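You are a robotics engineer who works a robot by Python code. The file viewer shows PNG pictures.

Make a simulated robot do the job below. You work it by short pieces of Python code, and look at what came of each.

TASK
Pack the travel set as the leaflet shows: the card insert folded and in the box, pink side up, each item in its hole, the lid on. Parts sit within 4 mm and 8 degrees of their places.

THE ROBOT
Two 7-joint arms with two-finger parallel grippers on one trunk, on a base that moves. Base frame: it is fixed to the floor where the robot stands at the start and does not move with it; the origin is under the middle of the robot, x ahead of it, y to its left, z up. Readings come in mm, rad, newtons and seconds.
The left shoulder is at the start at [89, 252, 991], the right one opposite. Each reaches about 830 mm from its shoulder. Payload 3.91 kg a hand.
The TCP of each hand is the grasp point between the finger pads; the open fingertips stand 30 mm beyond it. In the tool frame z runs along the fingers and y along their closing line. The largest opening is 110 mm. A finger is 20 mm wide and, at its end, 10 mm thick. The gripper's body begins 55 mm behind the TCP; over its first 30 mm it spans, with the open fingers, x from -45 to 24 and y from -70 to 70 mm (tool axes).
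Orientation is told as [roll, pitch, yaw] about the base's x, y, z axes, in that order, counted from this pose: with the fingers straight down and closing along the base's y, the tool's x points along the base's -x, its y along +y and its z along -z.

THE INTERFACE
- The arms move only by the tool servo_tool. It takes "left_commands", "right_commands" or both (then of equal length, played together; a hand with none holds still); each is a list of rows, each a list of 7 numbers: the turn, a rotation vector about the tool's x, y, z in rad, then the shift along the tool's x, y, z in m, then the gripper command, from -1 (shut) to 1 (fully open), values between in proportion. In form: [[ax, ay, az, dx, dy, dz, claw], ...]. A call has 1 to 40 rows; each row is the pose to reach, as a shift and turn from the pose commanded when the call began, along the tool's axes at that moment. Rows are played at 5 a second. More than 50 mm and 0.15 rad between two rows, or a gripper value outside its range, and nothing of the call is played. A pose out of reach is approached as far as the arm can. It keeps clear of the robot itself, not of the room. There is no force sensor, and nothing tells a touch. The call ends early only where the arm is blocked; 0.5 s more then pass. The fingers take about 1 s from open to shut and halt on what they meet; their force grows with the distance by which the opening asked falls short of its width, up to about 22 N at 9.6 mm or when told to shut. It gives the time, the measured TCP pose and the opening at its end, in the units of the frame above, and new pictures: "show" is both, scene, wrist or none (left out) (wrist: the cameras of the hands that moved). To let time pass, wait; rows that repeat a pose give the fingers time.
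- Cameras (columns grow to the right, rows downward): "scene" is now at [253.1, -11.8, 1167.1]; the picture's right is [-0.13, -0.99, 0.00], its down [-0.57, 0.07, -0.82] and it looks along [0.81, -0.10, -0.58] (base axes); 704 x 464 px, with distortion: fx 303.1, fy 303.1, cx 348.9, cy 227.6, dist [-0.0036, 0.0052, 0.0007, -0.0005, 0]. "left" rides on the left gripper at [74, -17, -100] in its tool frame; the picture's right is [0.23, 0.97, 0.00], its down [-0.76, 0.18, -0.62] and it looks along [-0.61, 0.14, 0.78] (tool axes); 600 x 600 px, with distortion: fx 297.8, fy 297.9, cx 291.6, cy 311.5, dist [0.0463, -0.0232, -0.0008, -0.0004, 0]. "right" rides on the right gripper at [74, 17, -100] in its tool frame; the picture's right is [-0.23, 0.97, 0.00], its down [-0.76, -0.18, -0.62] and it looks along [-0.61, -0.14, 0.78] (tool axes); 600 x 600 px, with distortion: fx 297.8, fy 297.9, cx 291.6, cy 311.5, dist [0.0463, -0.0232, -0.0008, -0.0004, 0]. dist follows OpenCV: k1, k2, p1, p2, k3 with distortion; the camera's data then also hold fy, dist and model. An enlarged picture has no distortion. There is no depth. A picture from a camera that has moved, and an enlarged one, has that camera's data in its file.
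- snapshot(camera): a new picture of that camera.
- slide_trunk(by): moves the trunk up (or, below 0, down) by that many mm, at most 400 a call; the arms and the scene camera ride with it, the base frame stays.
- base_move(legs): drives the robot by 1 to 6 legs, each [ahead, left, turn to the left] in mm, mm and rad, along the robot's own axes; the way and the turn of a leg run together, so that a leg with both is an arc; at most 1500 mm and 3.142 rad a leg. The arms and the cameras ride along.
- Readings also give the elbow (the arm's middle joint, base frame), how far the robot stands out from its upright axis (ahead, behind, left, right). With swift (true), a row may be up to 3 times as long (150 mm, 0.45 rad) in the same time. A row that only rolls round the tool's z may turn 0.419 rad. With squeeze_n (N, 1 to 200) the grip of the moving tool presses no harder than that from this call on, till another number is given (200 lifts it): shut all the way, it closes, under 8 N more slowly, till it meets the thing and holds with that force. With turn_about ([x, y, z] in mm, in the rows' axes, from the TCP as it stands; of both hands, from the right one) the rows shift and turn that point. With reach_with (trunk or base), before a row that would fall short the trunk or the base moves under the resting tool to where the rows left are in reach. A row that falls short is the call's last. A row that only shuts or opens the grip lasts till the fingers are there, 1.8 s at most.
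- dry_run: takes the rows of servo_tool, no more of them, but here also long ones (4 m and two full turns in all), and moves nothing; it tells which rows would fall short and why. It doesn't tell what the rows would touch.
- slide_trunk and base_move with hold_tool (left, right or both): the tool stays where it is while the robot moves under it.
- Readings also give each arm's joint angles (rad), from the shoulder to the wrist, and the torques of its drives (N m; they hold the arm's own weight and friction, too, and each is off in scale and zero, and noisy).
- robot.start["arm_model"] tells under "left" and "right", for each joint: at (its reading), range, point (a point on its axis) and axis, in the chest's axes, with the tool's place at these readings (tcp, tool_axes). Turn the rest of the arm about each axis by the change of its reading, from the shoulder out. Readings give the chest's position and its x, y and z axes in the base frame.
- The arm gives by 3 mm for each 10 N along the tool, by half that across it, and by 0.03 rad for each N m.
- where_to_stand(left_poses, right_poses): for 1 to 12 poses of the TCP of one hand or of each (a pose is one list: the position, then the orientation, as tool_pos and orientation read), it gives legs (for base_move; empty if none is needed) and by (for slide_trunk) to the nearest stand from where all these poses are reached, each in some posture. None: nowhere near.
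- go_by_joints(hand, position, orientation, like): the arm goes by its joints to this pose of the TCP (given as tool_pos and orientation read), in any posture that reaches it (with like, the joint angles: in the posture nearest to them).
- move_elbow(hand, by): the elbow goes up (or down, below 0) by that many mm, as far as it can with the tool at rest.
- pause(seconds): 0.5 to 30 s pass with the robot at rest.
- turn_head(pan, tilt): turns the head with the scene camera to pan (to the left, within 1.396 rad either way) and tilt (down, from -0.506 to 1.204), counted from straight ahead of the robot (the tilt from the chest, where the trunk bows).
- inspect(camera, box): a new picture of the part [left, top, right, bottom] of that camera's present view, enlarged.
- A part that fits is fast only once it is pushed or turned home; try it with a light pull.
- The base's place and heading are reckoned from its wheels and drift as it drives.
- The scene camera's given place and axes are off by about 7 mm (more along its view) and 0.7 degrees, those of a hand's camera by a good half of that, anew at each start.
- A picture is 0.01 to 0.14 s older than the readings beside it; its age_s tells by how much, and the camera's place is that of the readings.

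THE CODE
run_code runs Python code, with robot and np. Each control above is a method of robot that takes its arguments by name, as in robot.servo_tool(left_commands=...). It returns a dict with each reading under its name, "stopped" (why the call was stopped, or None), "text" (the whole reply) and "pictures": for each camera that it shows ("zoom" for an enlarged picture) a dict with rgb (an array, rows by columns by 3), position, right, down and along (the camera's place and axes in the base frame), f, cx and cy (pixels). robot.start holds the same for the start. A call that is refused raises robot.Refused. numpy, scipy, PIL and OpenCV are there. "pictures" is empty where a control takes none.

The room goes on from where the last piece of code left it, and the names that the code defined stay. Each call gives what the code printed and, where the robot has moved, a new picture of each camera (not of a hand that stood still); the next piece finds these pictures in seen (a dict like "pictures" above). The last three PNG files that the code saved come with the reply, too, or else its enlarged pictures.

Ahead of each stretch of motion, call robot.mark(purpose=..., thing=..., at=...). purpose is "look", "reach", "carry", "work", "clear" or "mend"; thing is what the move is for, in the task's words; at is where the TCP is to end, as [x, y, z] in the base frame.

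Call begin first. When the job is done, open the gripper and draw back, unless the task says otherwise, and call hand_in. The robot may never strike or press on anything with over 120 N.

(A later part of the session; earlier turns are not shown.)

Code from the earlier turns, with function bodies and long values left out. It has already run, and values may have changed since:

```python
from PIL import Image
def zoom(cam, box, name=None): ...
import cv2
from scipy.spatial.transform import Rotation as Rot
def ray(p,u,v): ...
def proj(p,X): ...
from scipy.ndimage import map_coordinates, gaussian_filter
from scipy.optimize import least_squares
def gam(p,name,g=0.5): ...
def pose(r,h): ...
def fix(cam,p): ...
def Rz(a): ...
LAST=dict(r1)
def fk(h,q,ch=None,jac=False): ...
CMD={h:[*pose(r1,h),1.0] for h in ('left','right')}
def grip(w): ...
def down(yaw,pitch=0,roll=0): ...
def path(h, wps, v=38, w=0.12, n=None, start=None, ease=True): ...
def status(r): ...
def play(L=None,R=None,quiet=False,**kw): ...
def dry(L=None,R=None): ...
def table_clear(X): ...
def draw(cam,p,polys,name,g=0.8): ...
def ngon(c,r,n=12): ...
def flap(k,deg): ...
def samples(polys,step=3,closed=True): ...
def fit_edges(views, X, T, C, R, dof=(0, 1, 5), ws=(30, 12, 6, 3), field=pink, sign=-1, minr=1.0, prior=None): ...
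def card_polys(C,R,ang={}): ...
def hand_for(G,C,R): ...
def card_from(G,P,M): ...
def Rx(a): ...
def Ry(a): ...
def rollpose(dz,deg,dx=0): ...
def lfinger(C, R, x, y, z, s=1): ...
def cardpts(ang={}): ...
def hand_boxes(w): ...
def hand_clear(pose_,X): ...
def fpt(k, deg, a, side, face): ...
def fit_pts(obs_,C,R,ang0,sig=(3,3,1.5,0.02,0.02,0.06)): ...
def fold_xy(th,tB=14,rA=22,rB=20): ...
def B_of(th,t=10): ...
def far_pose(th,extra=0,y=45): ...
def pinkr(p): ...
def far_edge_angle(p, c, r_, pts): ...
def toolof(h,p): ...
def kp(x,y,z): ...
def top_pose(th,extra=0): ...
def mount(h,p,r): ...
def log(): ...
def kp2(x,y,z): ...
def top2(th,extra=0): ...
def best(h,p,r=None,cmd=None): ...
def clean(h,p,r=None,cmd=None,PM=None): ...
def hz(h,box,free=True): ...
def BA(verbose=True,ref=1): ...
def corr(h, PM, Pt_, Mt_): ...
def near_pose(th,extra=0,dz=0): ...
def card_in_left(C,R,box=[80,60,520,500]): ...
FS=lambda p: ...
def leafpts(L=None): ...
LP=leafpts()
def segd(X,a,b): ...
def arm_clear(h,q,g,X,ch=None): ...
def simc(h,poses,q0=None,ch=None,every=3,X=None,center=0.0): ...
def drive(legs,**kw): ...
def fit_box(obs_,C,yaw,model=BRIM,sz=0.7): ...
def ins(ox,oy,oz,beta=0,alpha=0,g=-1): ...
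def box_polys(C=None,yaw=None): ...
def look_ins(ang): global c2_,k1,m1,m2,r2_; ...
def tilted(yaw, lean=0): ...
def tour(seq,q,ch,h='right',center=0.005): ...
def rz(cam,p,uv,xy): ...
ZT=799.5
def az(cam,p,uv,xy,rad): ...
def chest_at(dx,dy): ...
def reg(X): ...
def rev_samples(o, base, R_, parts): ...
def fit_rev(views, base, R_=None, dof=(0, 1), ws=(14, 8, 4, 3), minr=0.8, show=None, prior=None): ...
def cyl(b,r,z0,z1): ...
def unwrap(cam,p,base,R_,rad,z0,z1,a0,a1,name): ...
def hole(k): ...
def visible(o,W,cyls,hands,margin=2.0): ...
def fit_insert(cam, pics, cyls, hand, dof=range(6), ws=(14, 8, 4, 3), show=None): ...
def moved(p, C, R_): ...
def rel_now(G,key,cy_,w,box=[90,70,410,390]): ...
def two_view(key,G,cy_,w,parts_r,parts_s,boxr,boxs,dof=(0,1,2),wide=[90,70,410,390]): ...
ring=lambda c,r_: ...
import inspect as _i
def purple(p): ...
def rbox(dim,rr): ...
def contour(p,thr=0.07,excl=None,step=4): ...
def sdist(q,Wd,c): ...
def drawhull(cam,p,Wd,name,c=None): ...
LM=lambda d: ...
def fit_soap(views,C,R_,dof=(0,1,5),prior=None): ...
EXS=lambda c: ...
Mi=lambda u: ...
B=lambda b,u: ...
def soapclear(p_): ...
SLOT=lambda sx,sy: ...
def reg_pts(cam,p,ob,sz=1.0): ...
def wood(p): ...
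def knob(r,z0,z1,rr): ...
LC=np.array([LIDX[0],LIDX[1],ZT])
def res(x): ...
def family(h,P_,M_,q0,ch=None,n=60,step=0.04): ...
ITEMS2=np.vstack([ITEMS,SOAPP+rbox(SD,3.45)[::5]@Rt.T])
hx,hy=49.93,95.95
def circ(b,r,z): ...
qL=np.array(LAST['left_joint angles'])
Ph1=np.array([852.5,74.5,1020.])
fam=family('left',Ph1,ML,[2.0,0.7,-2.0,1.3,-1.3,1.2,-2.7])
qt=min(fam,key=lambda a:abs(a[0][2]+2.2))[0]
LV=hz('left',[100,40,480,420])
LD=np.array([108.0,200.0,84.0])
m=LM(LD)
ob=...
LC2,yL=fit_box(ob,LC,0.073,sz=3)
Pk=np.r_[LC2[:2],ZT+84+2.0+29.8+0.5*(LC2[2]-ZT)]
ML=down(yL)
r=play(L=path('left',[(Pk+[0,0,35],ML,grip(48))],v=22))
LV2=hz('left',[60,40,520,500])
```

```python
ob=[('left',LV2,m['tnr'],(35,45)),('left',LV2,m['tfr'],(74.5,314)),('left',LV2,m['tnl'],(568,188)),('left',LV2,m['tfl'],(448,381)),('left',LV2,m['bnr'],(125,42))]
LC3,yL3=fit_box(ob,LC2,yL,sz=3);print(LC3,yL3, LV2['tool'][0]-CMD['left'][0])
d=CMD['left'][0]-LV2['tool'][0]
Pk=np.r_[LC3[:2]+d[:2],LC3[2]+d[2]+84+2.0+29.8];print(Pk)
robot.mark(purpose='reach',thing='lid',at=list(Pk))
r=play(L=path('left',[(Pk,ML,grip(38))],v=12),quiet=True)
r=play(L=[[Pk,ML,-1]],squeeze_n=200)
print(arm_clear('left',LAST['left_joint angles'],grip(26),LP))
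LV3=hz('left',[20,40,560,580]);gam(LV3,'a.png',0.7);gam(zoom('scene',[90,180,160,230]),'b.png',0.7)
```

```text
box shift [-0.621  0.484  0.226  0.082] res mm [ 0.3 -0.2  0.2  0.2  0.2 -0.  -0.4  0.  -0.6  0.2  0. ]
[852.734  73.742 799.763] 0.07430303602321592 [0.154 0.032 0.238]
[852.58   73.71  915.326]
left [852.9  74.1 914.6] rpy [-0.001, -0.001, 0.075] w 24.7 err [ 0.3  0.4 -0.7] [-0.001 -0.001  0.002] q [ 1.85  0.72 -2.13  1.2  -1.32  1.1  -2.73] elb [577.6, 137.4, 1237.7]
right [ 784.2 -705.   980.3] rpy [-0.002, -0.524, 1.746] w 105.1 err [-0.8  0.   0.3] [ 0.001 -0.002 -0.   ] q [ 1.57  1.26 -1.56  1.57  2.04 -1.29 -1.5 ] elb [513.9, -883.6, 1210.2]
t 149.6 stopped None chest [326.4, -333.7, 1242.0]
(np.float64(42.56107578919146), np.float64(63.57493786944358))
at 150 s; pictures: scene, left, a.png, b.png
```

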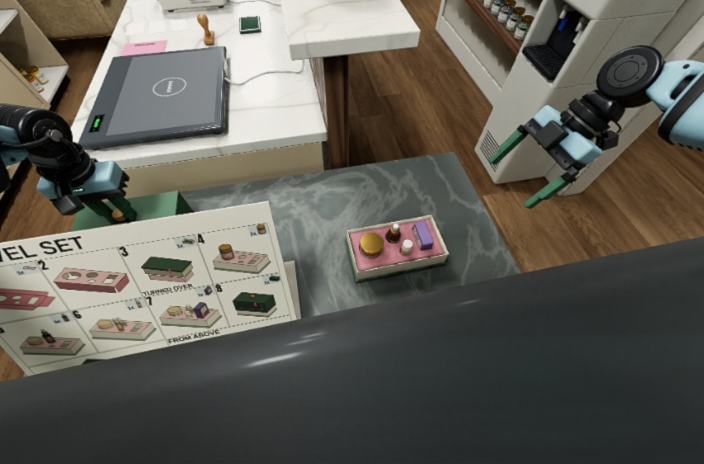

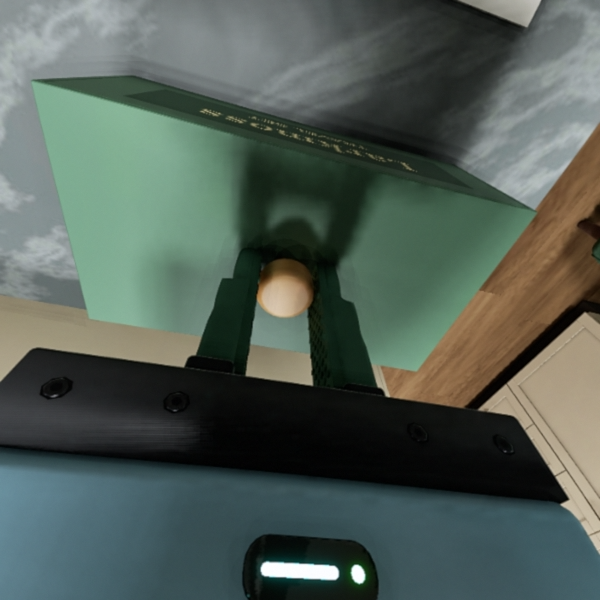

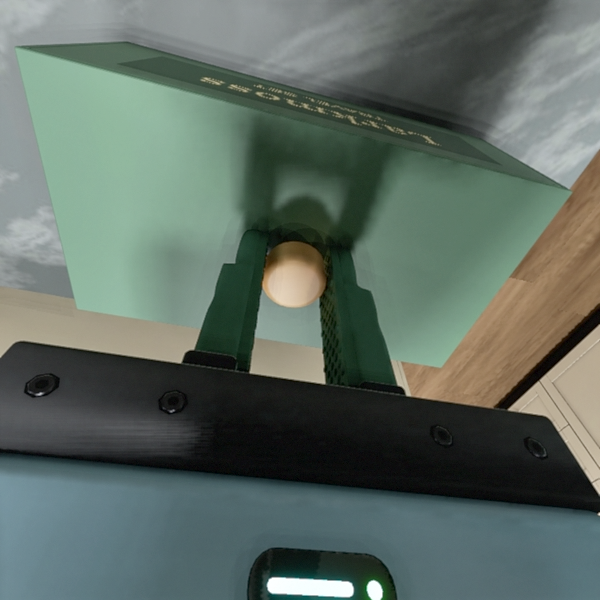

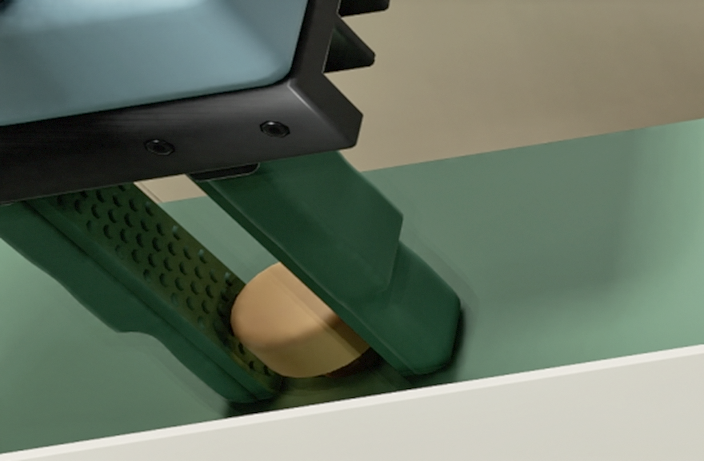

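```python
ob=[('left',LV3,m['tnr'],(16,46.5)),('left',LV3,m['tfr'],(77,309)),('left',LV3,m['tnl'],(571,191)),('left',LV3,m['tfl'],(442,367)),('left',LV3,m['bnr'],(127,41.5))]
LC4,yL4=fit_box(ob,LC3,yL,sz=3);Pt,Mt=LV3['tool'];GL=Mt.T@(LC4-Pt);RL=Mt.T@Rz(yL4);print(LC4,yL4,GL)
BX=np.array([742.7,-476.3,845.2]);yB=0.0795
Mb=Rz(yB)@RL.T;Pb=BX+[0,0,8]-Mb@GL;print(Pb,np.degrees(Rot.from_matrix(Mb@down(yB).T).as_rotvec()))
wp=[(Pk+[1,-3,35],ML,-1),([856,10,1000],ML,-1),([846,-200,1022],ML,-1),([790,-400,1024],Mb,-1),([Pb[0]+1,Pb[1]+2,1020],Mb,-1),(Pb+[0,0,20],Mb,-1),(Pb,Mb,-1)]
ps=path('left',wp,v=30);print(len(ps))
def lidclear(p_,X):
    Y=((X-(p_[0]+p_[1]@GL))@(p_[1]@RL))-[0,0,42];o=np.linalg.norm(np.maximum(np.abs(Y)-[54,100,42],0),axis=1)
    ins=(np.abs(Y[:,0])<51)&(np.abs(Y[:,1])<97)
    o=np.where(ins,np.minimum(np.hypot(np.minimum(51-np.abs(Y[:,0]),97-np.abs(Y[:,1])),np.maximum(-42-Y[:,2],0)),39-Y[:,2]),o);return o.min()
q,c=simc('left',ps,every=3);print(c);print([round(float(lidclear(p_,LP))) for p_ in ps]);print([round(float(lidclear(p_,ITEMS2))) for p_ in ps]);dry(L=ps+path('left',[(Pb-[0,0,52],Mb,-1)],start=ps[-1]))
```

```text
box shift [ 0.326  0.462 -0.221  0.126] res mm [ 0.   0.   0.5 -0.2  0.6  0.  -0.9  0.  -0.5  0.2 -0. ]
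[853.06   74.204 799.542] 0.07474707483336057 [ -0.454   0.319 115.574]
[ 742.123 -476.522  968.774] [-0.066 -0.074  0.086]
25
left 0 [853.  74. 923.] [ 1.87  0.73 -2.13  1.21 -1.32  1.12 -2.73] e 0.0 elb [ 579.  139. 1241.] clear [48. 63.]
left 3 [856.  35. 990.] [ 2.    0.71 -2.11  1.32 -1.31  1.22 -2.62] e 0.0 elb [ 580.  135. 1277.] clear [98. 63.]
left 6 [ 855.  -47. 1011.] [ 2.04  0.59 -2.09  1.4  -1.29  1.24 -2.43] e 0.0 elb [ 602.  103. 1292.] clear [117.  63.]
left 9 [ 851. -137. 1019.] [ 2.04  0.43 -2.06  1.41 -1.27  1.24 -2.26] e 0.0 elb [ 627.   55. 1300.] clear [112.  59.]
left 12 [ 843. -225. 1022.] [ 2.03  0.24 -2.02  1.36 -1.25  1.25 -2.13] e 0.0 elb [ 647.   -4. 1301.] clear [102.  51.]
left 15 [ 823. -311. 1024.] [ 2.02  0.06 -1.99  1.3  -1.23  1.25 -1.99] e 0.0 elb [ 656.  -66. 1300.] clear [95. 51.]
left 18 [ 792. -394. 1024.] [ 2.01 -0.14 -1.96  1.21 -1.21  1.26 -1.88] e 0.0 elb [ 653. -131. 1296.] clear [121.  83.]
left 21 [ 744. -473. 1021.] [ 2.01 -0.33 -1.94  1.14 -1.2   1.27 -1.76] e 0.0 elb [ 638. -194. 1290.] clear [136. 147.]
left 24 [ 742. -477.  969.] [ 1.91 -0.36 -2.01  1.1  -1.24  1.2  -1.76] e 0.0 elb [ 638. -203. 1259.] clear [102. 150.]
[48.163 44.05 ]
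[179, 169, 157, 146, 140, 135, 130, 126, 121, 117, 112, 108, 103, 97, 89, 80, 70, 62, 65, 79, 102, 119, 123, 125, 126]
[349, 347, 336, 312, 286, 261, 235, 207, 180, 152, 126, 102, 82, 68, 57, 48, 32, 23, 23, 29, 34, 34, 22, 15, 8]
dry: every row is in reach
at 150 s; pictures: scene
```

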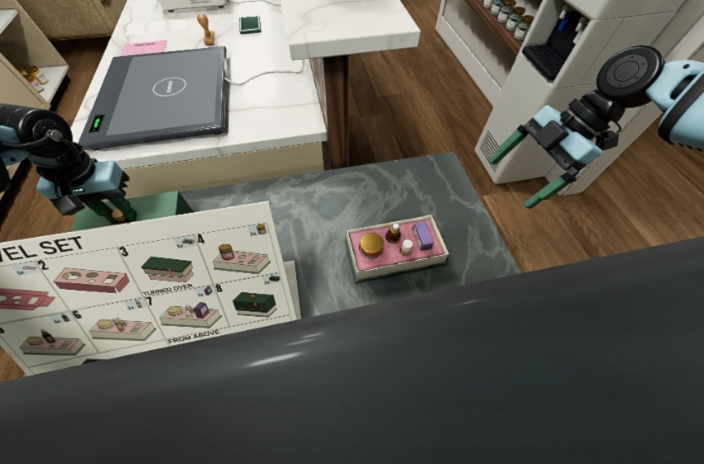

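```python
Pb1=Pb+[0,0,12]
wp=[(Pk+[1,-3,35],ML,-1),([858,10,1000],ML,-1),([853,-200,1022],ML,-1),([798,-400,1024],Mb,-1),([Pb[0]+1,Pb[1]+2,1020],Mb,-1),(Pb1,Mb,-1)]
ps=path('left',wp,v=25);print(len(ps))
robot.mark(purpose='carry',thing='lid',at=list(Pb-[0,0,45.6]))
r=play(L=ps)
print(arm_clear('left',LAST['left_joint angles'],grip(26),LP))
LV4=hz('left',[20,40,560,580]);gam(LV4,'a.png',0.7)
RV2=hz('right',[215,150,415,350]);gam(RV2,'b.png',0.6)
ZV2=zoom('scene',[325,180,475,293]);gam(ZV2,'c.png',0.7)
```

```text
29
left [ 742.4 -477.1  980. ] rpy [-0.001, -0.001, 0.075] w 24.7 err [ 0.3 -0.6 -0.8] [ 0.     0.    -0.006] q [ 1.66 -0.3  -1.61  1.11 -1.7   1.51 -1.73] elb [641.3, -185.4, 1192.3]
right [ 784.2 -705.   980.7] rpy [-0.002, -0.524, 1.746] w 105.1 err [-0.8  0.   0.7] [ 0.001 -0.002 -0.   ] q [ 1.57  1.26 -1.56  1.57  2.04 -1.29 -1.49] elb [513.0, -881.9, 1208.7]
t 156.8 stopped None chest [326.9, -333.7, 1241.4]
(np.float64(59.845751177770325), np.float64(150.5665658298743))
at 157 s; pictures: scene, left, a.png, b.png, c.png
```

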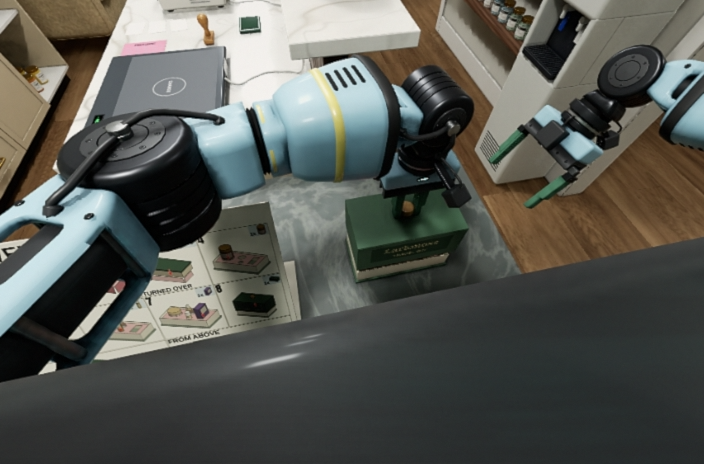

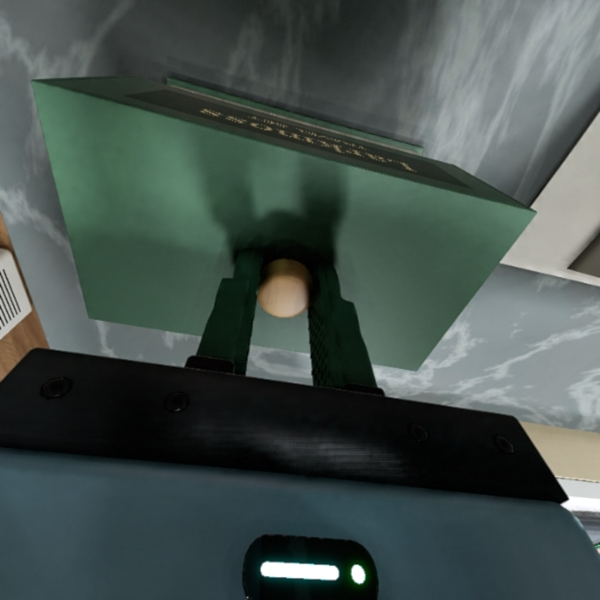

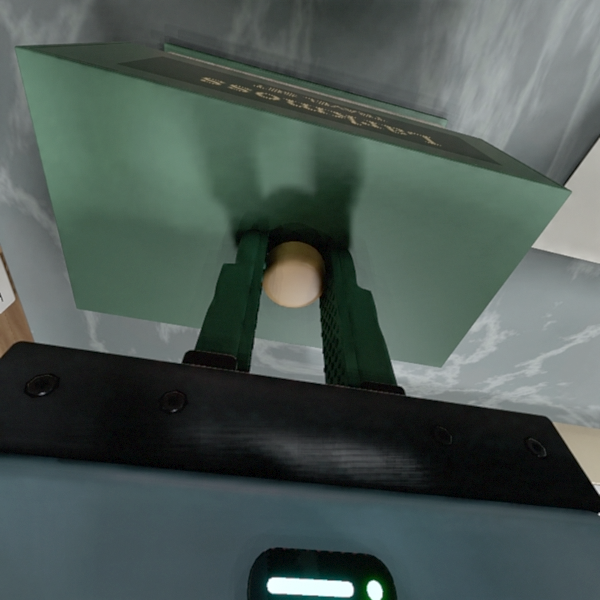

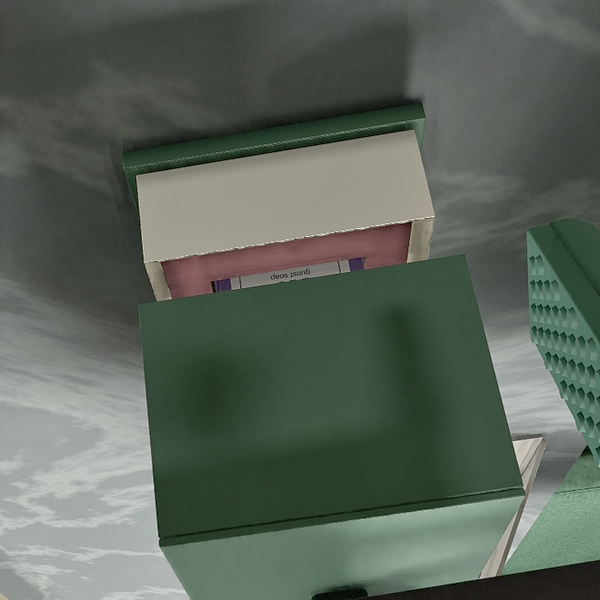

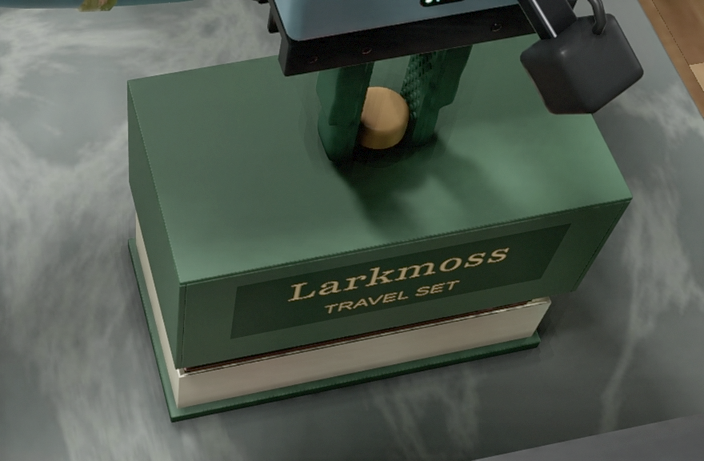

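```python
def seg(a,b,u0=0.06,u1=0.94,n=24):
    a=np.array(a,float);b=np.array(b,float);u=np.linspace(u0,u1,n)[:,None];return a+(b-a)*u,np.tile((b-a)/np.linalg.norm(b-a),(n,1))
def lp(sx,sy,z): return (sx*54,sy*100,z)
def bp(sx,sy,z): return (sx*hx,sy*hy,z)
PZ=-37.6
def lidfit(views,Cl,Rl,ws=(6,4,2.5),show=True,tilt=0.5):
    # views: (cam,pic,[lid segs],[box segs]); box frame = (BX,yB) at the rim
    RBx=Rz(yB);nv=len(views);x=np.zeros(6+6*nv);Fs=[gaussian_filter(255*(v[1]['rgb']/255.)**0.55,(0.8,0.8,0)) for v in views];Q=[fix(v[0],v[1]) for v in views]
    def world(x,i,X,lid):
        Wd=(Cl+x[:3]+X@(Rot.from_rotvec(x[3:6]/100).as_matrix()@Rl).T) if lid else BX+X@RBx.T
        c=x[6+6*i:12+6*i];return BX+c[:3]+(Wd-BX)@Rot.from_rotvec(c[3:]/100).as_matrix().T
    for w in ws:
        data=[]
        for i,v in enumerate(views):
            for lid,S in ((1,v[2]),(0,v[3])):
                X=np.vstack([s_[0] for s_ in S]);T=np.vstack([s_[1] for s_ in S]);q=Q[i];Fi=Fs[i]
                U=proj(q,world(x,i,X,lid));t=proj(q,world(x,i,X+0.5*T,lid))-U;t/=np.linalg.norm(t,axis=1)[:,None];n=np.c_[t[:,1],-t[:,0]]
                s=np.arange(-w,w+.01,0.5);Pp=U[:,None,:]+s[None,:,None]*n[:,None,:]
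                ok=(Pp.min((1,2))>1)&(Pp[...,0].max(1)<Fi.shape[1]-2)&(Pp[...,1].max(1)<Fi.shape[0]-2)
                g=np.sqrt(sum(np.gradient(map_coordinates(Fi[...,k],[Pp[...,1],Pp[...,0]],order=1),axis=1)**2 for k in range(3)))
                j=g.argmax(1);gm=g.max(1);ok&=(gm>1.2)&(j>0)&(j<len(s)-1)
                wt=np.maximum(g-0.5*gm[:,None],0)*(np.abs(s[None]-s[j][:,None])<=2);off=(wt*s).sum(1)/(wt.sum(1)+1e-9)
                if ok.any(): data.append((i,lid,X[ok],(U+off[:,None]*n)[ok],n[ok]))
        def res(x):
            o=[((proj(Q[i],world(x,i,X,lid))-U)*n).sum(1) for i,lid,X,U,n in data]
            return np.concatenate(o+[x[3:5]/tilt,x[6:]*np.tile([1,1,1,5,5,4],nv)])
        s=least_squares(res,x,loss='cauchy',f_scale=max(0.6,w/4));x=s.x
    C_=Cl+x[:3];R_=Rot.from_rotvec(x[3:6]/100).as_matrix()@Rl
    rel=RBx.T@(C_-BX);rv=np.degrees(Rot.from_matrix(RBx.T@R_).as_rotvec())
    print('lid bottom - rim',np.round(rel,2),'turn',np.round(rv,2),'med',np.median(np.abs(s.fun)).round(2),'cams',np.round(x[6:].reshape(-1,6),2).tolist())
    if show:
        for i,(v,nm) in enumerate(zip(views,('a.png','b.png','c.png'))):
            im=(255*(v[1]['rgb']/255.)**0.6).astype(np.uint8).copy()
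            for lid,S,col in ((1,v[2],(255,255,0)),(0,v[3],(255,0,0))):
                for u in proj(Q[i],world(x,i,np.vstack([s_[0] for s_ in S]),lid)): cv2.circle(im,tuple(np.round(u*16).astype(int)),16,col,-1,cv2.LINE_AA,4)
            Image.fromarray(im).save(nm)
    return rel,rv
H=83.6
segR_l=[seg(lp(1,-1,0),lp(-1,-1,0)),seg(lp(1,-1,0),lp(1,-1,H)),seg(lp(-1,-1,0),lp(-1,-1,H)),seg(lp(1,-1,H),lp(1,1,H),0.02,0.2,10),seg(lp(-1,-1,H),lp(-1,1,H),0.02,0.3,10)]
segR_b=[seg(bp(1,-1,0),bp(-1,-1,0)),seg(bp(1,-1,0),bp(1,-1,PZ)),seg(bp(-1,-1,0),bp(-1,-1,PZ)),seg(bp(1,-1,PZ),bp(-1,-1,PZ))]
segS_l=[seg(lp(1,1,H),lp(1,-1,H),0.02,0.3,12),seg(lp(1,1,H),lp(1,1,0)),seg(lp(1,1,0),lp(-1,1,0)),seg(lp(-1,-1,H),lp(-1,-1,0)),seg(lp(-1,-1,H),lp(1,-1,H),0.03,0.5,12),seg(lp(-1,1,0),lp(-1,-1,0))]
segS_b=[seg(bp(-1,1,PZ),bp(-1,-1,PZ)),seg(bp(-1,1,PZ),bp(1,1,PZ)),seg(bp(-1,-1,PZ),bp(-1,-1,0),0.15,0.9,12),seg(bp(-1,1,PZ),bp(-1,1,0),0.1,0.9,12)]
segL_l=[seg(lp(-1,-1,H),lp(1,-1,H)),seg(lp(-1,1,H),lp(1,1,H)),seg(lp(1,-1,H),lp(1,1,H),0.02,0.25,10),seg(lp(1,-1,H),lp(1,1,H),0.88,0.99,6),seg(lp(-1,-1,H),lp(-1,-1,0)),seg(lp(-1,1,H),lp(-1,1,0))]
segL_b=[seg(lp(-1,-1,ZT-BX[2]),lp(-1,1,ZT-BX[2]))]
Pt,Mt=LV4['tool'];Cl=Pt+Mt@GL;Rl=Mt@RL;print(Cl-BX)
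rel,rv=lidfit([('right',RV2,segR_l,segR_b),('scene',ZV2,segS_l,segS_b),('left',LV4,segL_l,segL_b)],Cl,Rl)
rel2,rv2=lidfit([('right',RV2,segR_l,segR_b),('scene',ZV2,segS_l,segS_b)],Cl,Rl,show=False)
simc('left',path('left',[(Pb-[0,0,52],Mb,-1)]),every=2)
sc_=fix('scene',robot.snapshot(camera='scene')['pictures']['scene']);E=np.array(LAST['left_elbow'])
```

```text
[ 0.054 -0.29  19.723]
lid bottom - rim [-1.17 -1.   19.65] turn [ 0.23  0.09 -0.2 ] med 0.17 cams [[0.25, -0.92, -1.18, -1.68, -0.29, -0.01], [0.06, 0.53, 0.66, 0.03, 1.01, -0.09], [1.22, 0.48, 0.87, -0.01, -0.48, -0.13]]
lid bottom - rim [-0.93 -1.06 19.54] turn [ 0.15 -0.01 -0.27] med 0.14 cams [[0.28, -0.92, -1.17, -1.67, -0.31, -0.06], [-0.03, 0.55, 0.79, 0.04, 0.89, -0.05]]
left 0 [ 742. -477.  973.] [ 1.64 -0.3  -1.62  1.1  -1.7   1.5  -1.72] e 0.0 elb [ 642. -185. 1188.] clear [ 57. 150.]
left 2 [ 742. -477.  925.] [ 1.57 -0.31 -1.68  1.04 -1.75  1.43 -1.75] e 0.0 elb [ 635. -190. 1163.] clear [ 31. 150.]
left 3 [ 742. -477.  917.] [ 1.55 -0.32 -1.69  1.03 -1.76  1.42 -1.75] e 0.0 elb [ 634. -192. 1158.] clear [ 27. 150.]
at 157 s; pictures: a.png, b.png, c.png
```

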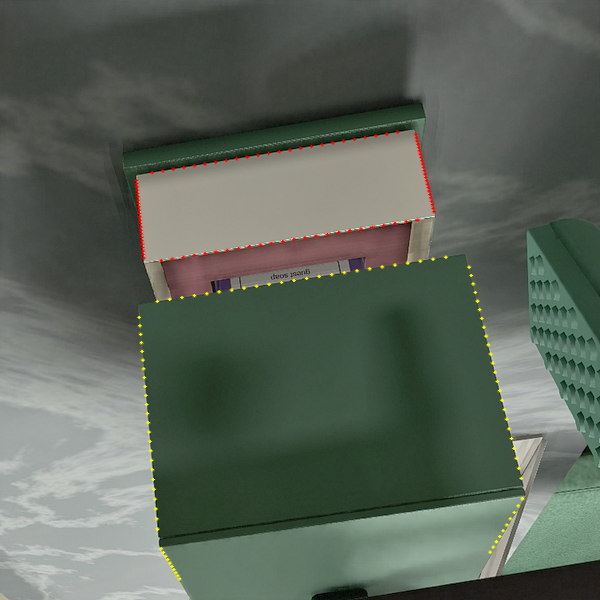

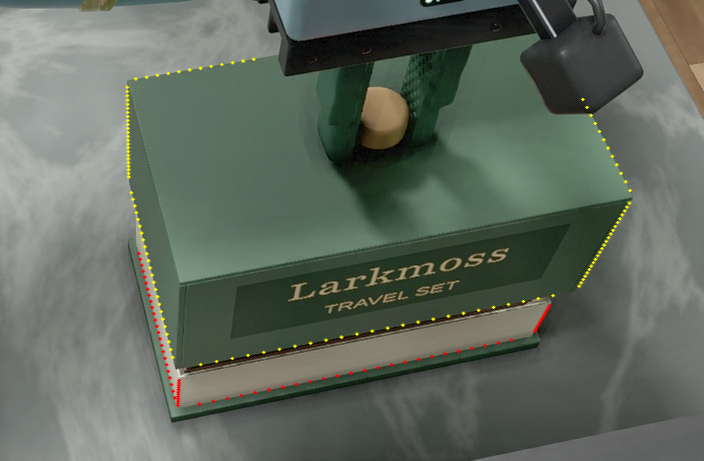

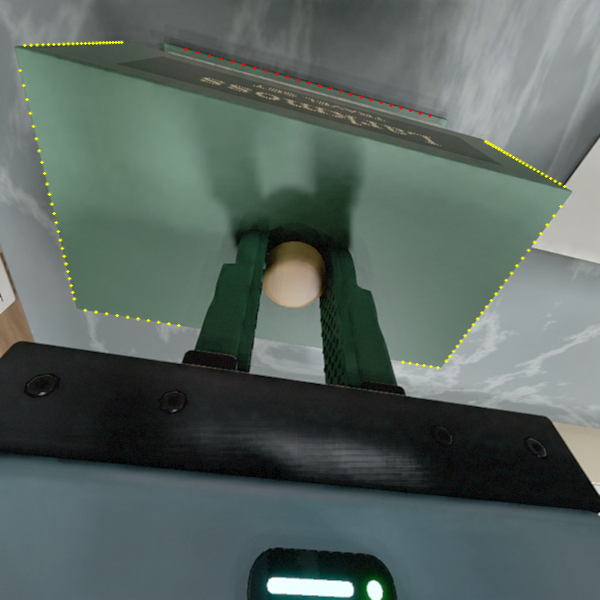

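```python
src=_i.getsource(lidfit)
src=src.replace("def lidfit(views,Cl,Rl,ws=(6,4,2.5),show=True,tilt=0.5):","def lidfit2(views,Cl,Rl,ws=(6,4,2.5),show=True,tilt=0.2,rot=25,dimw=1.0):")
src=src.replace("x=np.zeros(6+6*nv)","x=np.zeros(6+6*nv+6)")
src=src.replace("        Wd=(Cl+x[:3]","        X=X*(1+(x[-6:-3]/[108,200,84] if lid else x[-3:]/[100,192,37.6]))\n        Wd=(Cl+x[:3]")
src=src.replace("x[6:]*np.tile([1,1,1,5,5,4],nv)])","x[6:-6]*np.tile([1,1,1,rot,rot,rot/3],nv),x[-6:]*dimw])")
src=src.replace("s=least_squares(res,x,loss='cauchy',f_scale=max(0.6,w/4));x=s.x","npri=2+6*nv+6;fs=max(0.6,w/4)\n        def res2(x):\n            e=res(x);e[:-npri]=np.sign(e[:-npri])*fs*np.sqrt(np.log1p((e[:-npri]/fs)**2));return e\n        s=least_squares(res2,x);x=s.x")
src=src.replace("np.round(x[6:].reshape(-1,6),2).tolist())","np.round(x[6:].reshape(-1,6),2).tolist())")
exec(src)
VW=[('right',RV2,segR_l,segR_b),('scene',ZV2,segS_l,segS_b),('left',LV4,segL_l,segL_b[:0]+[seg(bp(-1,-1,PZ),bp(-1,1,PZ))])]
for rot,dw in ((25,1),(25,4),(5,1)):
    lidfit2(VW[:2],Cl,Rl,show=False,rot=rot,dimw=dw)
    lidfit2(VW,Cl,Rl,show=False,rot=rot,dimw=dw)
EZ=zoom('scene',[0,90,330,330]);gam(EZ,'a.png',0.6)
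o,dv=ray(sc_,170,251);print(o+dv*np.linalg.norm(E-o)*np.array([[0.9],[1.0],[1.1]]));o,dv=ray(sc_,221,212);print(o+dv*np.linalg.norm(E-o)*np.array([[0.9],[1.0],[1.1]]));print(E,proj(sc_,E[None]))
P_,M_,J,ps_=fk('left',LAST['left_joint angles'],None,True);print('elbow axis',J[3:,3])
```

```text
lid bottom - rim [-1.16 -0.73 19.03] turn [ 0.02 -0.05 -0.19] med 0.1 cams [[0.06, 0.24, -0.19, 0.0, -0.01, 0.03], [0.45, 0.33, 0.72, 0.0, 0.0, -0.03], [0.16, -0.48, 1.39, 0.47, 0.37, 0.81]]
lid bottom - rim [-0.95 -0.87 19.28] turn [ 0.04 -0.06 -0.29] med 0.1 cams [[0.09, -0.14, 0.09, 0.0, -0.01, 0.05], [0.49, 0.31, 0.44, -0.0, 0.01, -0.02], [0.72, 0.3, 0.22, 0.0, 0.0, -0.01], [-0.16, -0.09, 1.13, 0.33, 0.39, 0.75]]
lid bottom - rim [-0.9  -0.92 19.54] turn [ 0.03 -0.05 -0.32] med 0.13 cams [[0.14, -0.56, 0.16, -0.0, -0.01, 0.04], [0.13, 0.49, 0.94, -0.0, 0.01, -0.01], [-0.23, -0.21, 0.64, 0.2, 0.12, 0.51]]
lid bottom - rim [-0.92 -0.92 19.59] turn [ 0.05 -0.05 -0.3 ] med 0.13 cams [[0.15, -0.59, 0.18, -0.0, -0.02, 0.04], [0.15, 0.48, 0.85, -0.0, 0.01, -0.02], [0.61, 0.34, 0.46, 0.0, 0.0, 0.0], [-0.27, -0.18, 0.65, 0.19, 0.12, 0.5]]
lid bottom - rim [-1.16 -0.71 19.02] turn [ 0.01 -0.02 -0.18] med 0.09 cams [[0.01, 0.18, -0.17, -0.01, -0.07, 0.09], [0.45, 0.32, 0.67, 0.05, 0.05, -0.08], [0.14, -0.44, 1.37, 0.44, 0.35, 0.8]]
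lid bottom - rim [-0.99 -0.86 19.28] turn [ 0.03 -0.03 -0.24] med 0.09 cams [[0.03, -0.15, 0.1, 0.02, -0.09, 0.11], [0.5, 0.29, 0.42, 0.0, 0.1, -0.1], [0.76, 0.31, 0.26, 0.04, -0.02, -0.1], [-0.15, -0.08, 1.08, 0.31, 0.37, 0.75]]
[[ 578.683 -203.919 1176.86 ]
 [ 593.984 -189.485 1152.411]
 [ 609.285 -175.051 1127.961]]
[[ 610.958 -243.137 1179.786]
 [ 629.844 -233.061 1155.662]
 [ 648.731 -222.984 1131.538]]
[ 641.3 -185.4 1192.3] [[152.51  183.475]]
elbow axis [-0.134  0.027 -0.991]
at 157 s; pictures: a.png
```

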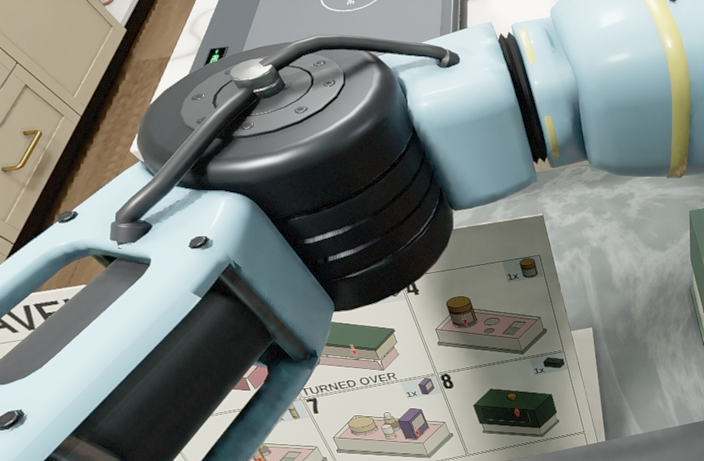

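```python
Mb2=Rz(np.radians(0.27))@Mb
Pb2=Pb1+Rz(yB)@[1.0,0.87,0]+[0,0,-16.3]
robot.mark(purpose='carry',thing='lid',at=list(Pb2-[0,0,40.6]))
r=play(L=path('left',[(Pb2,Mb2,-1)],v=6))
LV5=hz('left',[20,40,560,580]);RV3=hz('right',[215,150,415,350]);ZV3=zoom('scene',[325,180,475,293])
Pt,Mt=LV5['tool'];Cl=Pt+Mt@GL+Rz(yB)@[-1,-0.6,-0.3];Rl=Mt@RL;print(Cl-BX)
segR_b2=[seg(bp(1,-1,0),bp(1,-1,PZ),0.15,0.9),seg(bp(-1,-1,0),bp(-1,-1,PZ),0.15,0.9),seg(bp(1,-1,PZ),bp(-1,-1,PZ))]
segS_b2=[seg(bp(-1,1,PZ),bp(-1,-1,PZ)),seg(bp(-1,1,PZ),bp(1,1,PZ)),seg(bp(-1,-1,PZ),bp(-1,-1,0),0.15,0.7,12),seg(bp(-1,1,PZ),bp(-1,1,0),0.1,0.7,12)]
VW=[('right',RV3,segR_l,segR_b2),('scene',ZV3,segS_l,segS_b2),('left',LV5,segL_l,[seg(bp(-1,-1,PZ),bp(-1,1,PZ))])]
lidfit2(VW[:2],Cl,Rl,rot=25,dimw=1,ws=(4,3,2.5));lidfit2(VW[:2],Cl,Rl,show=False,rot=25,dimw=4,ws=(4,3,2.5))
```

```text
left [ 742.8 -475.1  964.3] rpy [0.0, -0.002, 0.086] w 24.7 err [-0.3  0.5 -0.2] [ 0.001 -0.001  0.   ] q [ 1.63 -0.3  -1.63  1.09 -1.71  1.49 -1.73] elb [643.0, -185.0, 1185.2]
right [ 784.2 -705.   980.6] rpy [-0.002, -0.524, 1.746] w 105.1 err [-0.8  0.   0.6] [ 0.001 -0.002 -0.   ] q [ 1.57  1.26 -1.56  1.57  2.04 -1.29 -1.49] elb [513.0, -881.9, 1208.7]
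t 158.1 stopped None chest [326.9, -333.8, 1241.4]
[0.127 0.466 3.665]
lid bottom - rim [0.17 0.67 3.03] turn [-0.03 -0.11  0.09] med 0.16 cams [[0.16, -0.75, -0.21, 0.0, -0.01, 0.03], [0.44, 0.02, 0.04, -0.01, 0.01, -0.06], [-0.37, 0.06, 1.78, 0.26, -0.18, 0.17]]
lid bottom - rim [0.21 0.64 3.39] turn [ 0.02 -0.05  0.09] med 0.18 cams [[0.17, -0.7, -0.43, 0.0, -0.01, 0.01], [0.16, 0.16, 0.66, -0.01, 0.01, -0.02], [-0.17, -0.02, 0.7, 0.24, -0.15, -0.01]]
at 158 s; pictures: scene, left, a.png, b.png
```

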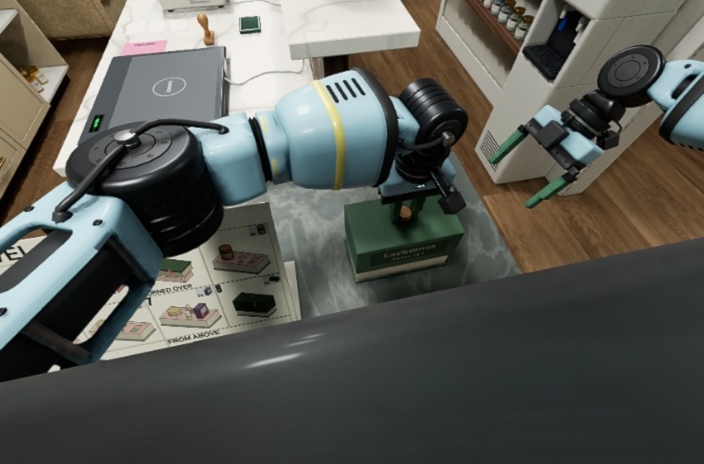

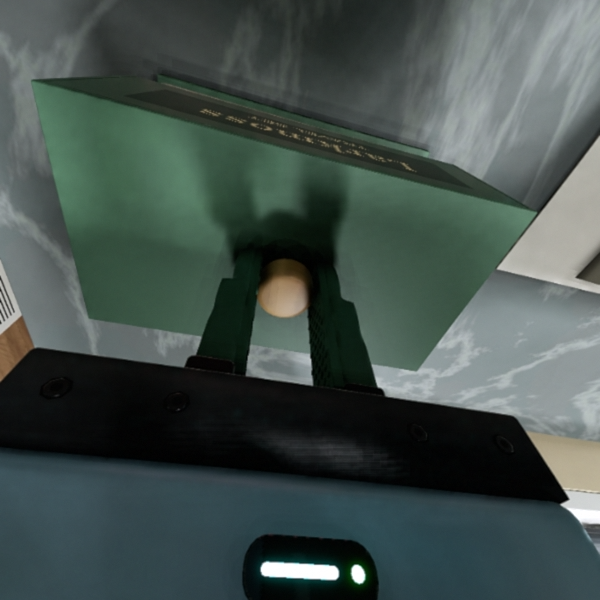

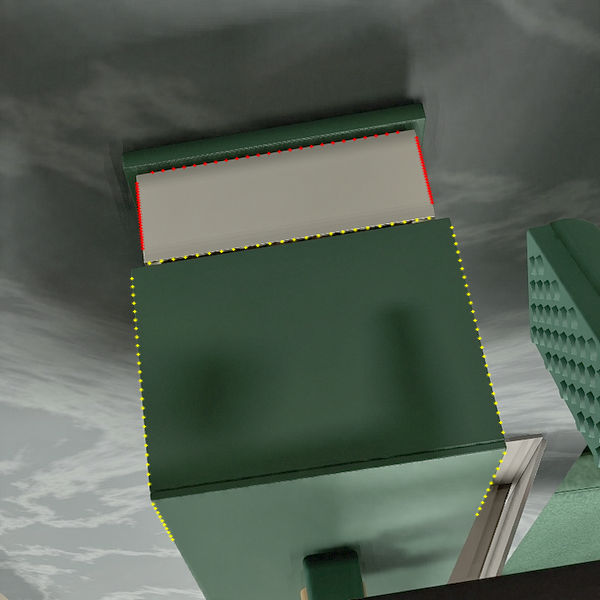

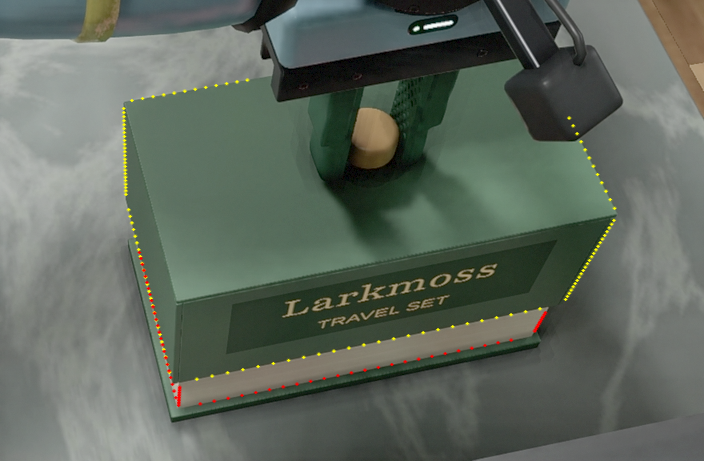

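```python
robot.mark(purpose='carry',thing='lid',at=[Pb2[0],Pb2[1],923.7])
Pb3=Pb2+[-0.1,-0.55,-8.5]
r=play(L=path('left',[(Pb2+[-0.1,-0.55,-2],Mb2,-1),(Pb3,Mb2,-1)],v=3.0))
ez=pose(r,'left')[0][2]-Pb3[2];print(ez,r['left_joint torques'])
LV6=hz('left',[20,40,560,580]);RV4=hz('right',[215,150,415,350]);ZV4=zoom('scene',[325,180,475,293])
Pt,Mt=LV6['tool'];Cl=Pt+Mt@GL+Rz(yB)@[-1,-0.6,-0.3];Rl=Mt@RL;print(Cl-BX)
segR_b3=[seg(bp(1,-1,0),bp(1,-1,PZ),0.4,0.9),seg(bp(-1,-1,0),bp(-1,-1,PZ),0.4,0.9),seg(bp(1,-1,PZ),bp(-1,-1,PZ))]
segS_b3=[seg(bp(-1,1,PZ),bp(-1,-1,PZ)),seg(bp(-1,-1,PZ),bp(-1,-1,0),0.1,0.5,12),seg(bp(-1,1,PZ),bp(-1,1,0),0.1,0.5,12),seg(lp(-1,1,-45.7),lp(1,1,-45.7))]
VW=[('right',RV4,segR_l,segR_b3),('scene',ZV4,segS_l,segS_b3)]
lidfit2(VW,Cl,Rl,rot=25,dimw=3,ws=(4,3,2.5));gam(LV6,'c.png',0.7)
```

```text
left [ 743.3 -475.8  957.3] rpy [-0.002, -0.002, 0.086] w 24.7 err [0.3 0.3 1.3] [-0.001 -0.001  0.   ] q [ 1.62 -0.3  -1.64  1.08 -1.72  1.48 -1.73] elb [639.9, -187.1, 1176.8]
right [ 784.2 -704.9  980.6] rpy [-0.002, -0.524, 1.746] w 105.1 err [-0.8  0.1  0.6] [ 0.001 -0.002 -0.   ] q [ 1.57  1.26 -1.56  1.57  2.04 -1.29 -1.49] elb [513.0, -881.9, 1208.7]
t 159.2 stopped None chest [326.9, -333.6, 1241.3]
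1.3262494235556233 [19.15, -2.05, 7.64, 0.34, -0.2, -0.17, -0.27]
[ 0.211 -0.298 -4.367]
lid bottom - rim [ 0.44  0.29 -3.82] turn [-0.05 -0.09  0.17] med 0.13 cams [[0.12, -0.64, -0.61, 0.0, -0.01, 0.04], [0.47, -0.27, 0.09, -0.0, 0.01, -0.03], [-0.06, -0.06, 0.72, 0.27, -0.38, 0.03]]
at 159 s; pictures: scene, left, a.png, b.png, c.png
```

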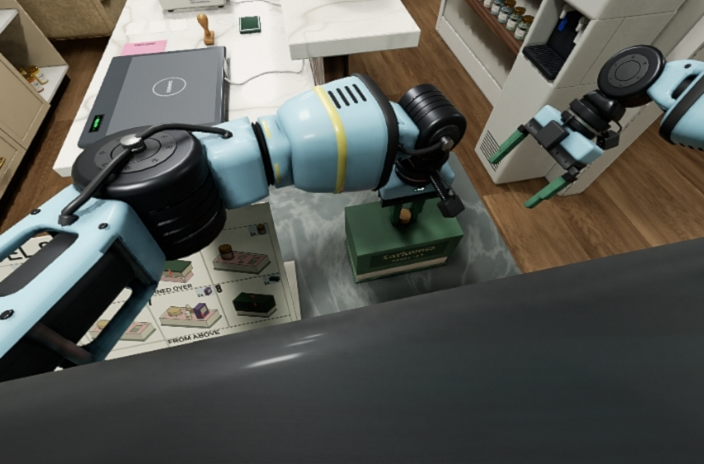

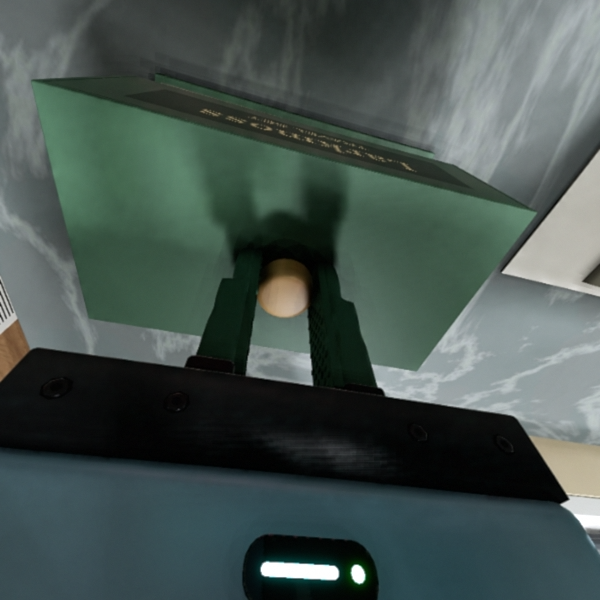

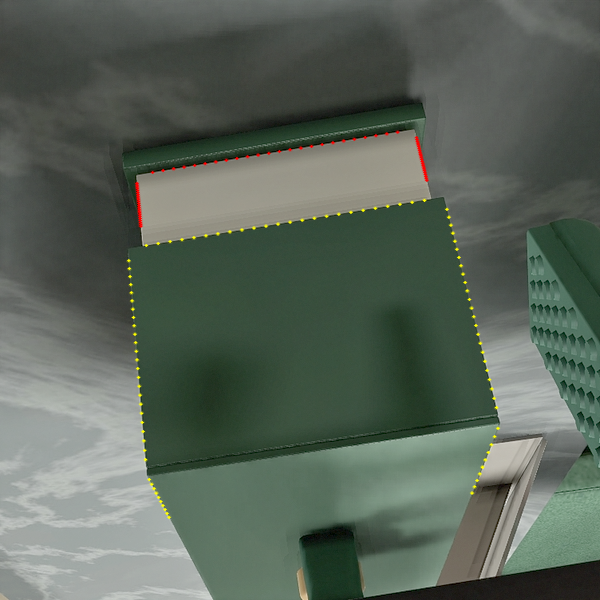

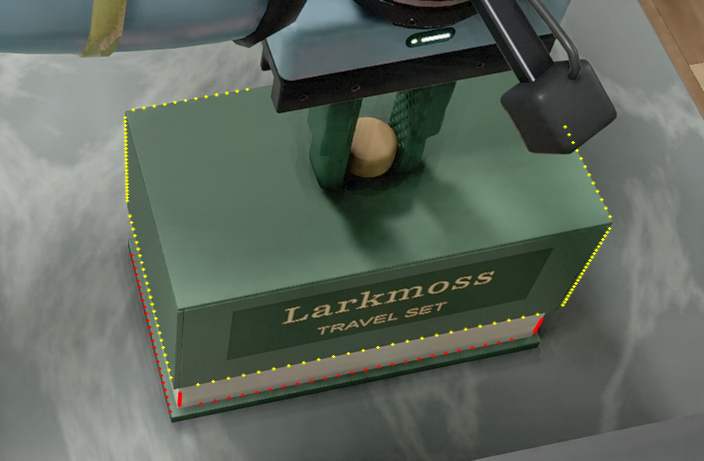

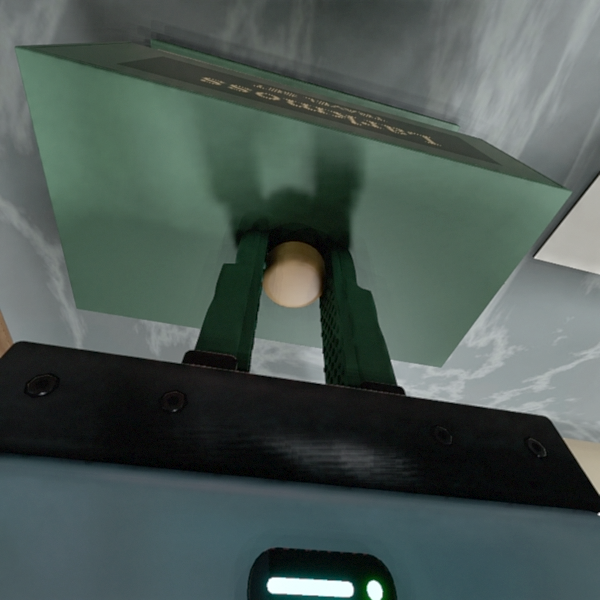

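```python
Pb4=np.array([Pb3[0]-0.2,Pb3[1]-0.1,922.8])
robot.mark(purpose='carry',thing='lid',at=list(Pb4))
r=play(L=path('left',[(Pb4,Mb2,-1)],v=6))
print(pose(r,'left')[0][2]-Pb4[2],r['left_joint torques'],arm_clear('left',LAST['left_joint angles'],grip(26),LP))
LV7=hz('left',[20,40,560,580],free=False);RV5=hz('right',[240,160,380,300]);ZV5=zoom('scene',[335,200,465,293])
gam(RV5,'a.png',0.55);gam(ZV5,'b.png',0.6);gam(LV7,'c.png',0.7)
```

```text
left [ 743.  -475.8  923.7] rpy [0.0, -0.002, 0.086] w 24.7 err [0.2 0.4 0.9] [ 0.001 -0.001  0.   ] q [ 1.57 -0.32 -1.68  1.03 -1.75  1.43 -1.75] elb [631.7, -192.4, 1161.1]
right [ 784.1 -705.   980.7] rpy [-0.002, -0.524, 1.746] w 105.1 err [-0.9  0.   0.7] [ 0.001 -0.002 -0.   ] q [ 1.57  1.26 -1.56  1.57  2.04 -1.29 -1.49] elb [513.0, -881.9, 1208.7]
t 161.1 stopped None chest [326.8, -333.7, 1241.4]
0.900000000000091 [18.21, -2.4, 6.83, 1.21, -0.04, -0.08, -0.16] (np.float64(30.91738887433459), np.float64(150.37882202068724))
at 161 s; pictures: scene, left, a.png, b.png, c.png
```

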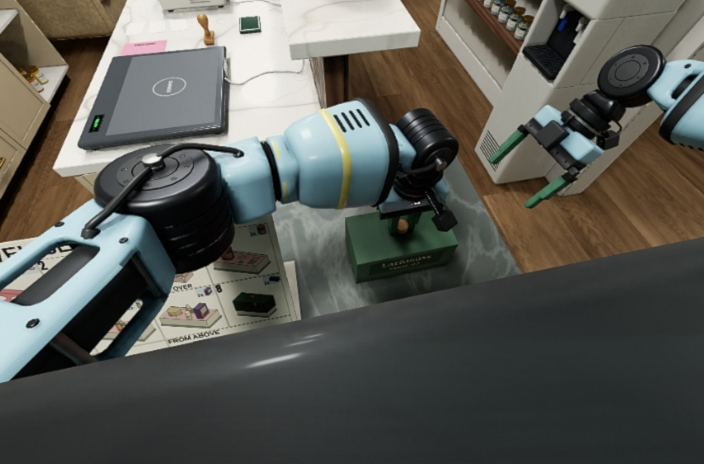

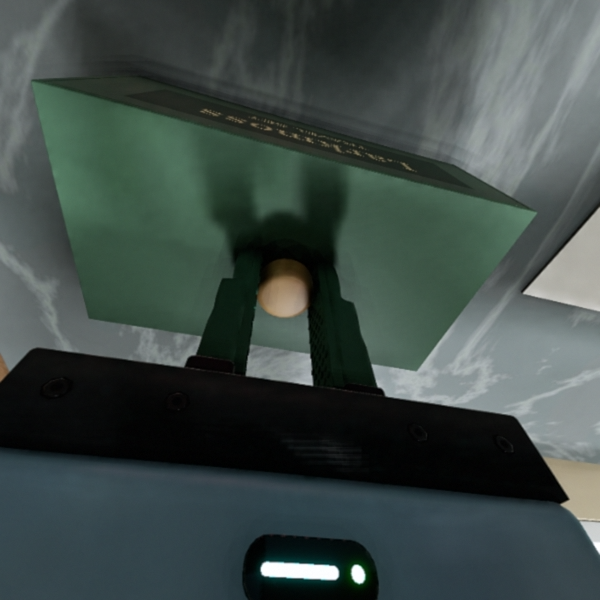

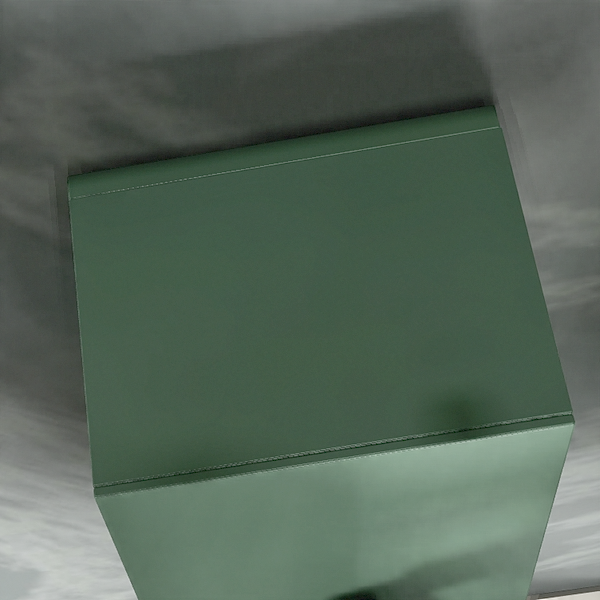

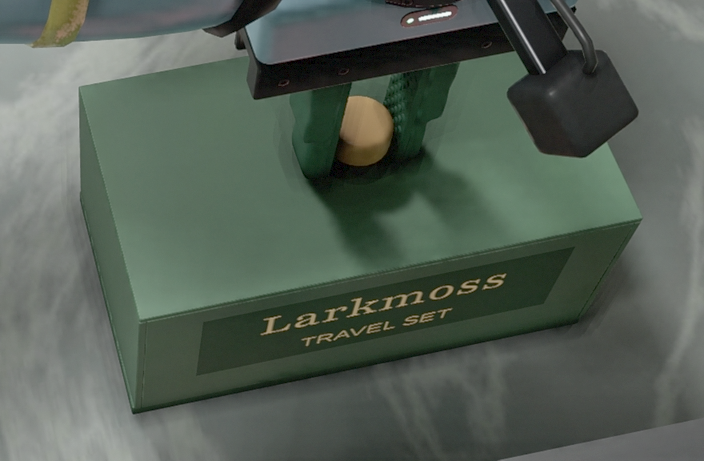

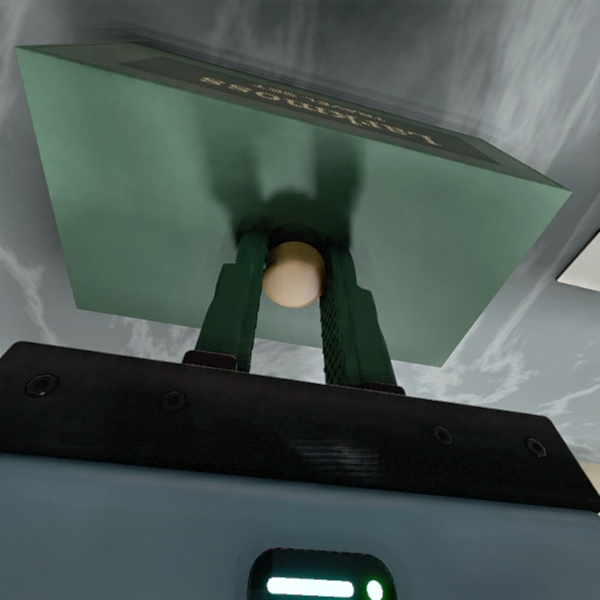

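```python
Pb5=Pb4-[0,0,9.5]
robot.mark(purpose='work',thing='lid',at=list(Pb4))
r=play(L=path('left',[(Pb5,Mb2,-1)],v=3.5))
print(pose(r,'left')[0][2]-Pb5[2],r['left_joint torques'])
LV8=hz('left',[20,40,560,580],free=False);RV6=hz('right',[240,160,380,300]);ZV6=zoom('scene',[335,200,465,293])
gam(RV6,'a.png',0.55);gam(ZV6,'b.png',0.6);gam(LV8,'c.png',0.7)
```

```text
left [ 743.  -475.7  923.6] rpy [0.0, -0.004, 0.086] w 24.7 err [ 0.2  0.5 10.3] [ 0.001 -0.003  0.   ] q [ 1.56 -0.32 -1.68  1.02 -1.75  1.42 -1.76] elb [633.2, -189.1, 1160.8]
right [ 783.9 -703.7  980.3] rpy [-0.002, -0.524, 1.746] w 105.1 err [-1.1  1.3  0.3] [ 0.001 -0.002 -0.   ] q [ 1.57  1.26 -1.56  1.57  2.04 -1.29 -1.5 ] elb [513.0, -881.9, 1208.7]
t 162.2 stopped None chest [324.5, -333.2, 1242.7]
10.300000000000068 [9.4, -1.09, 1.94, 0.63, 0.06, -0.85, -0.25]
at 162 s; pictures: scene, a.png, b.png, c.png
```

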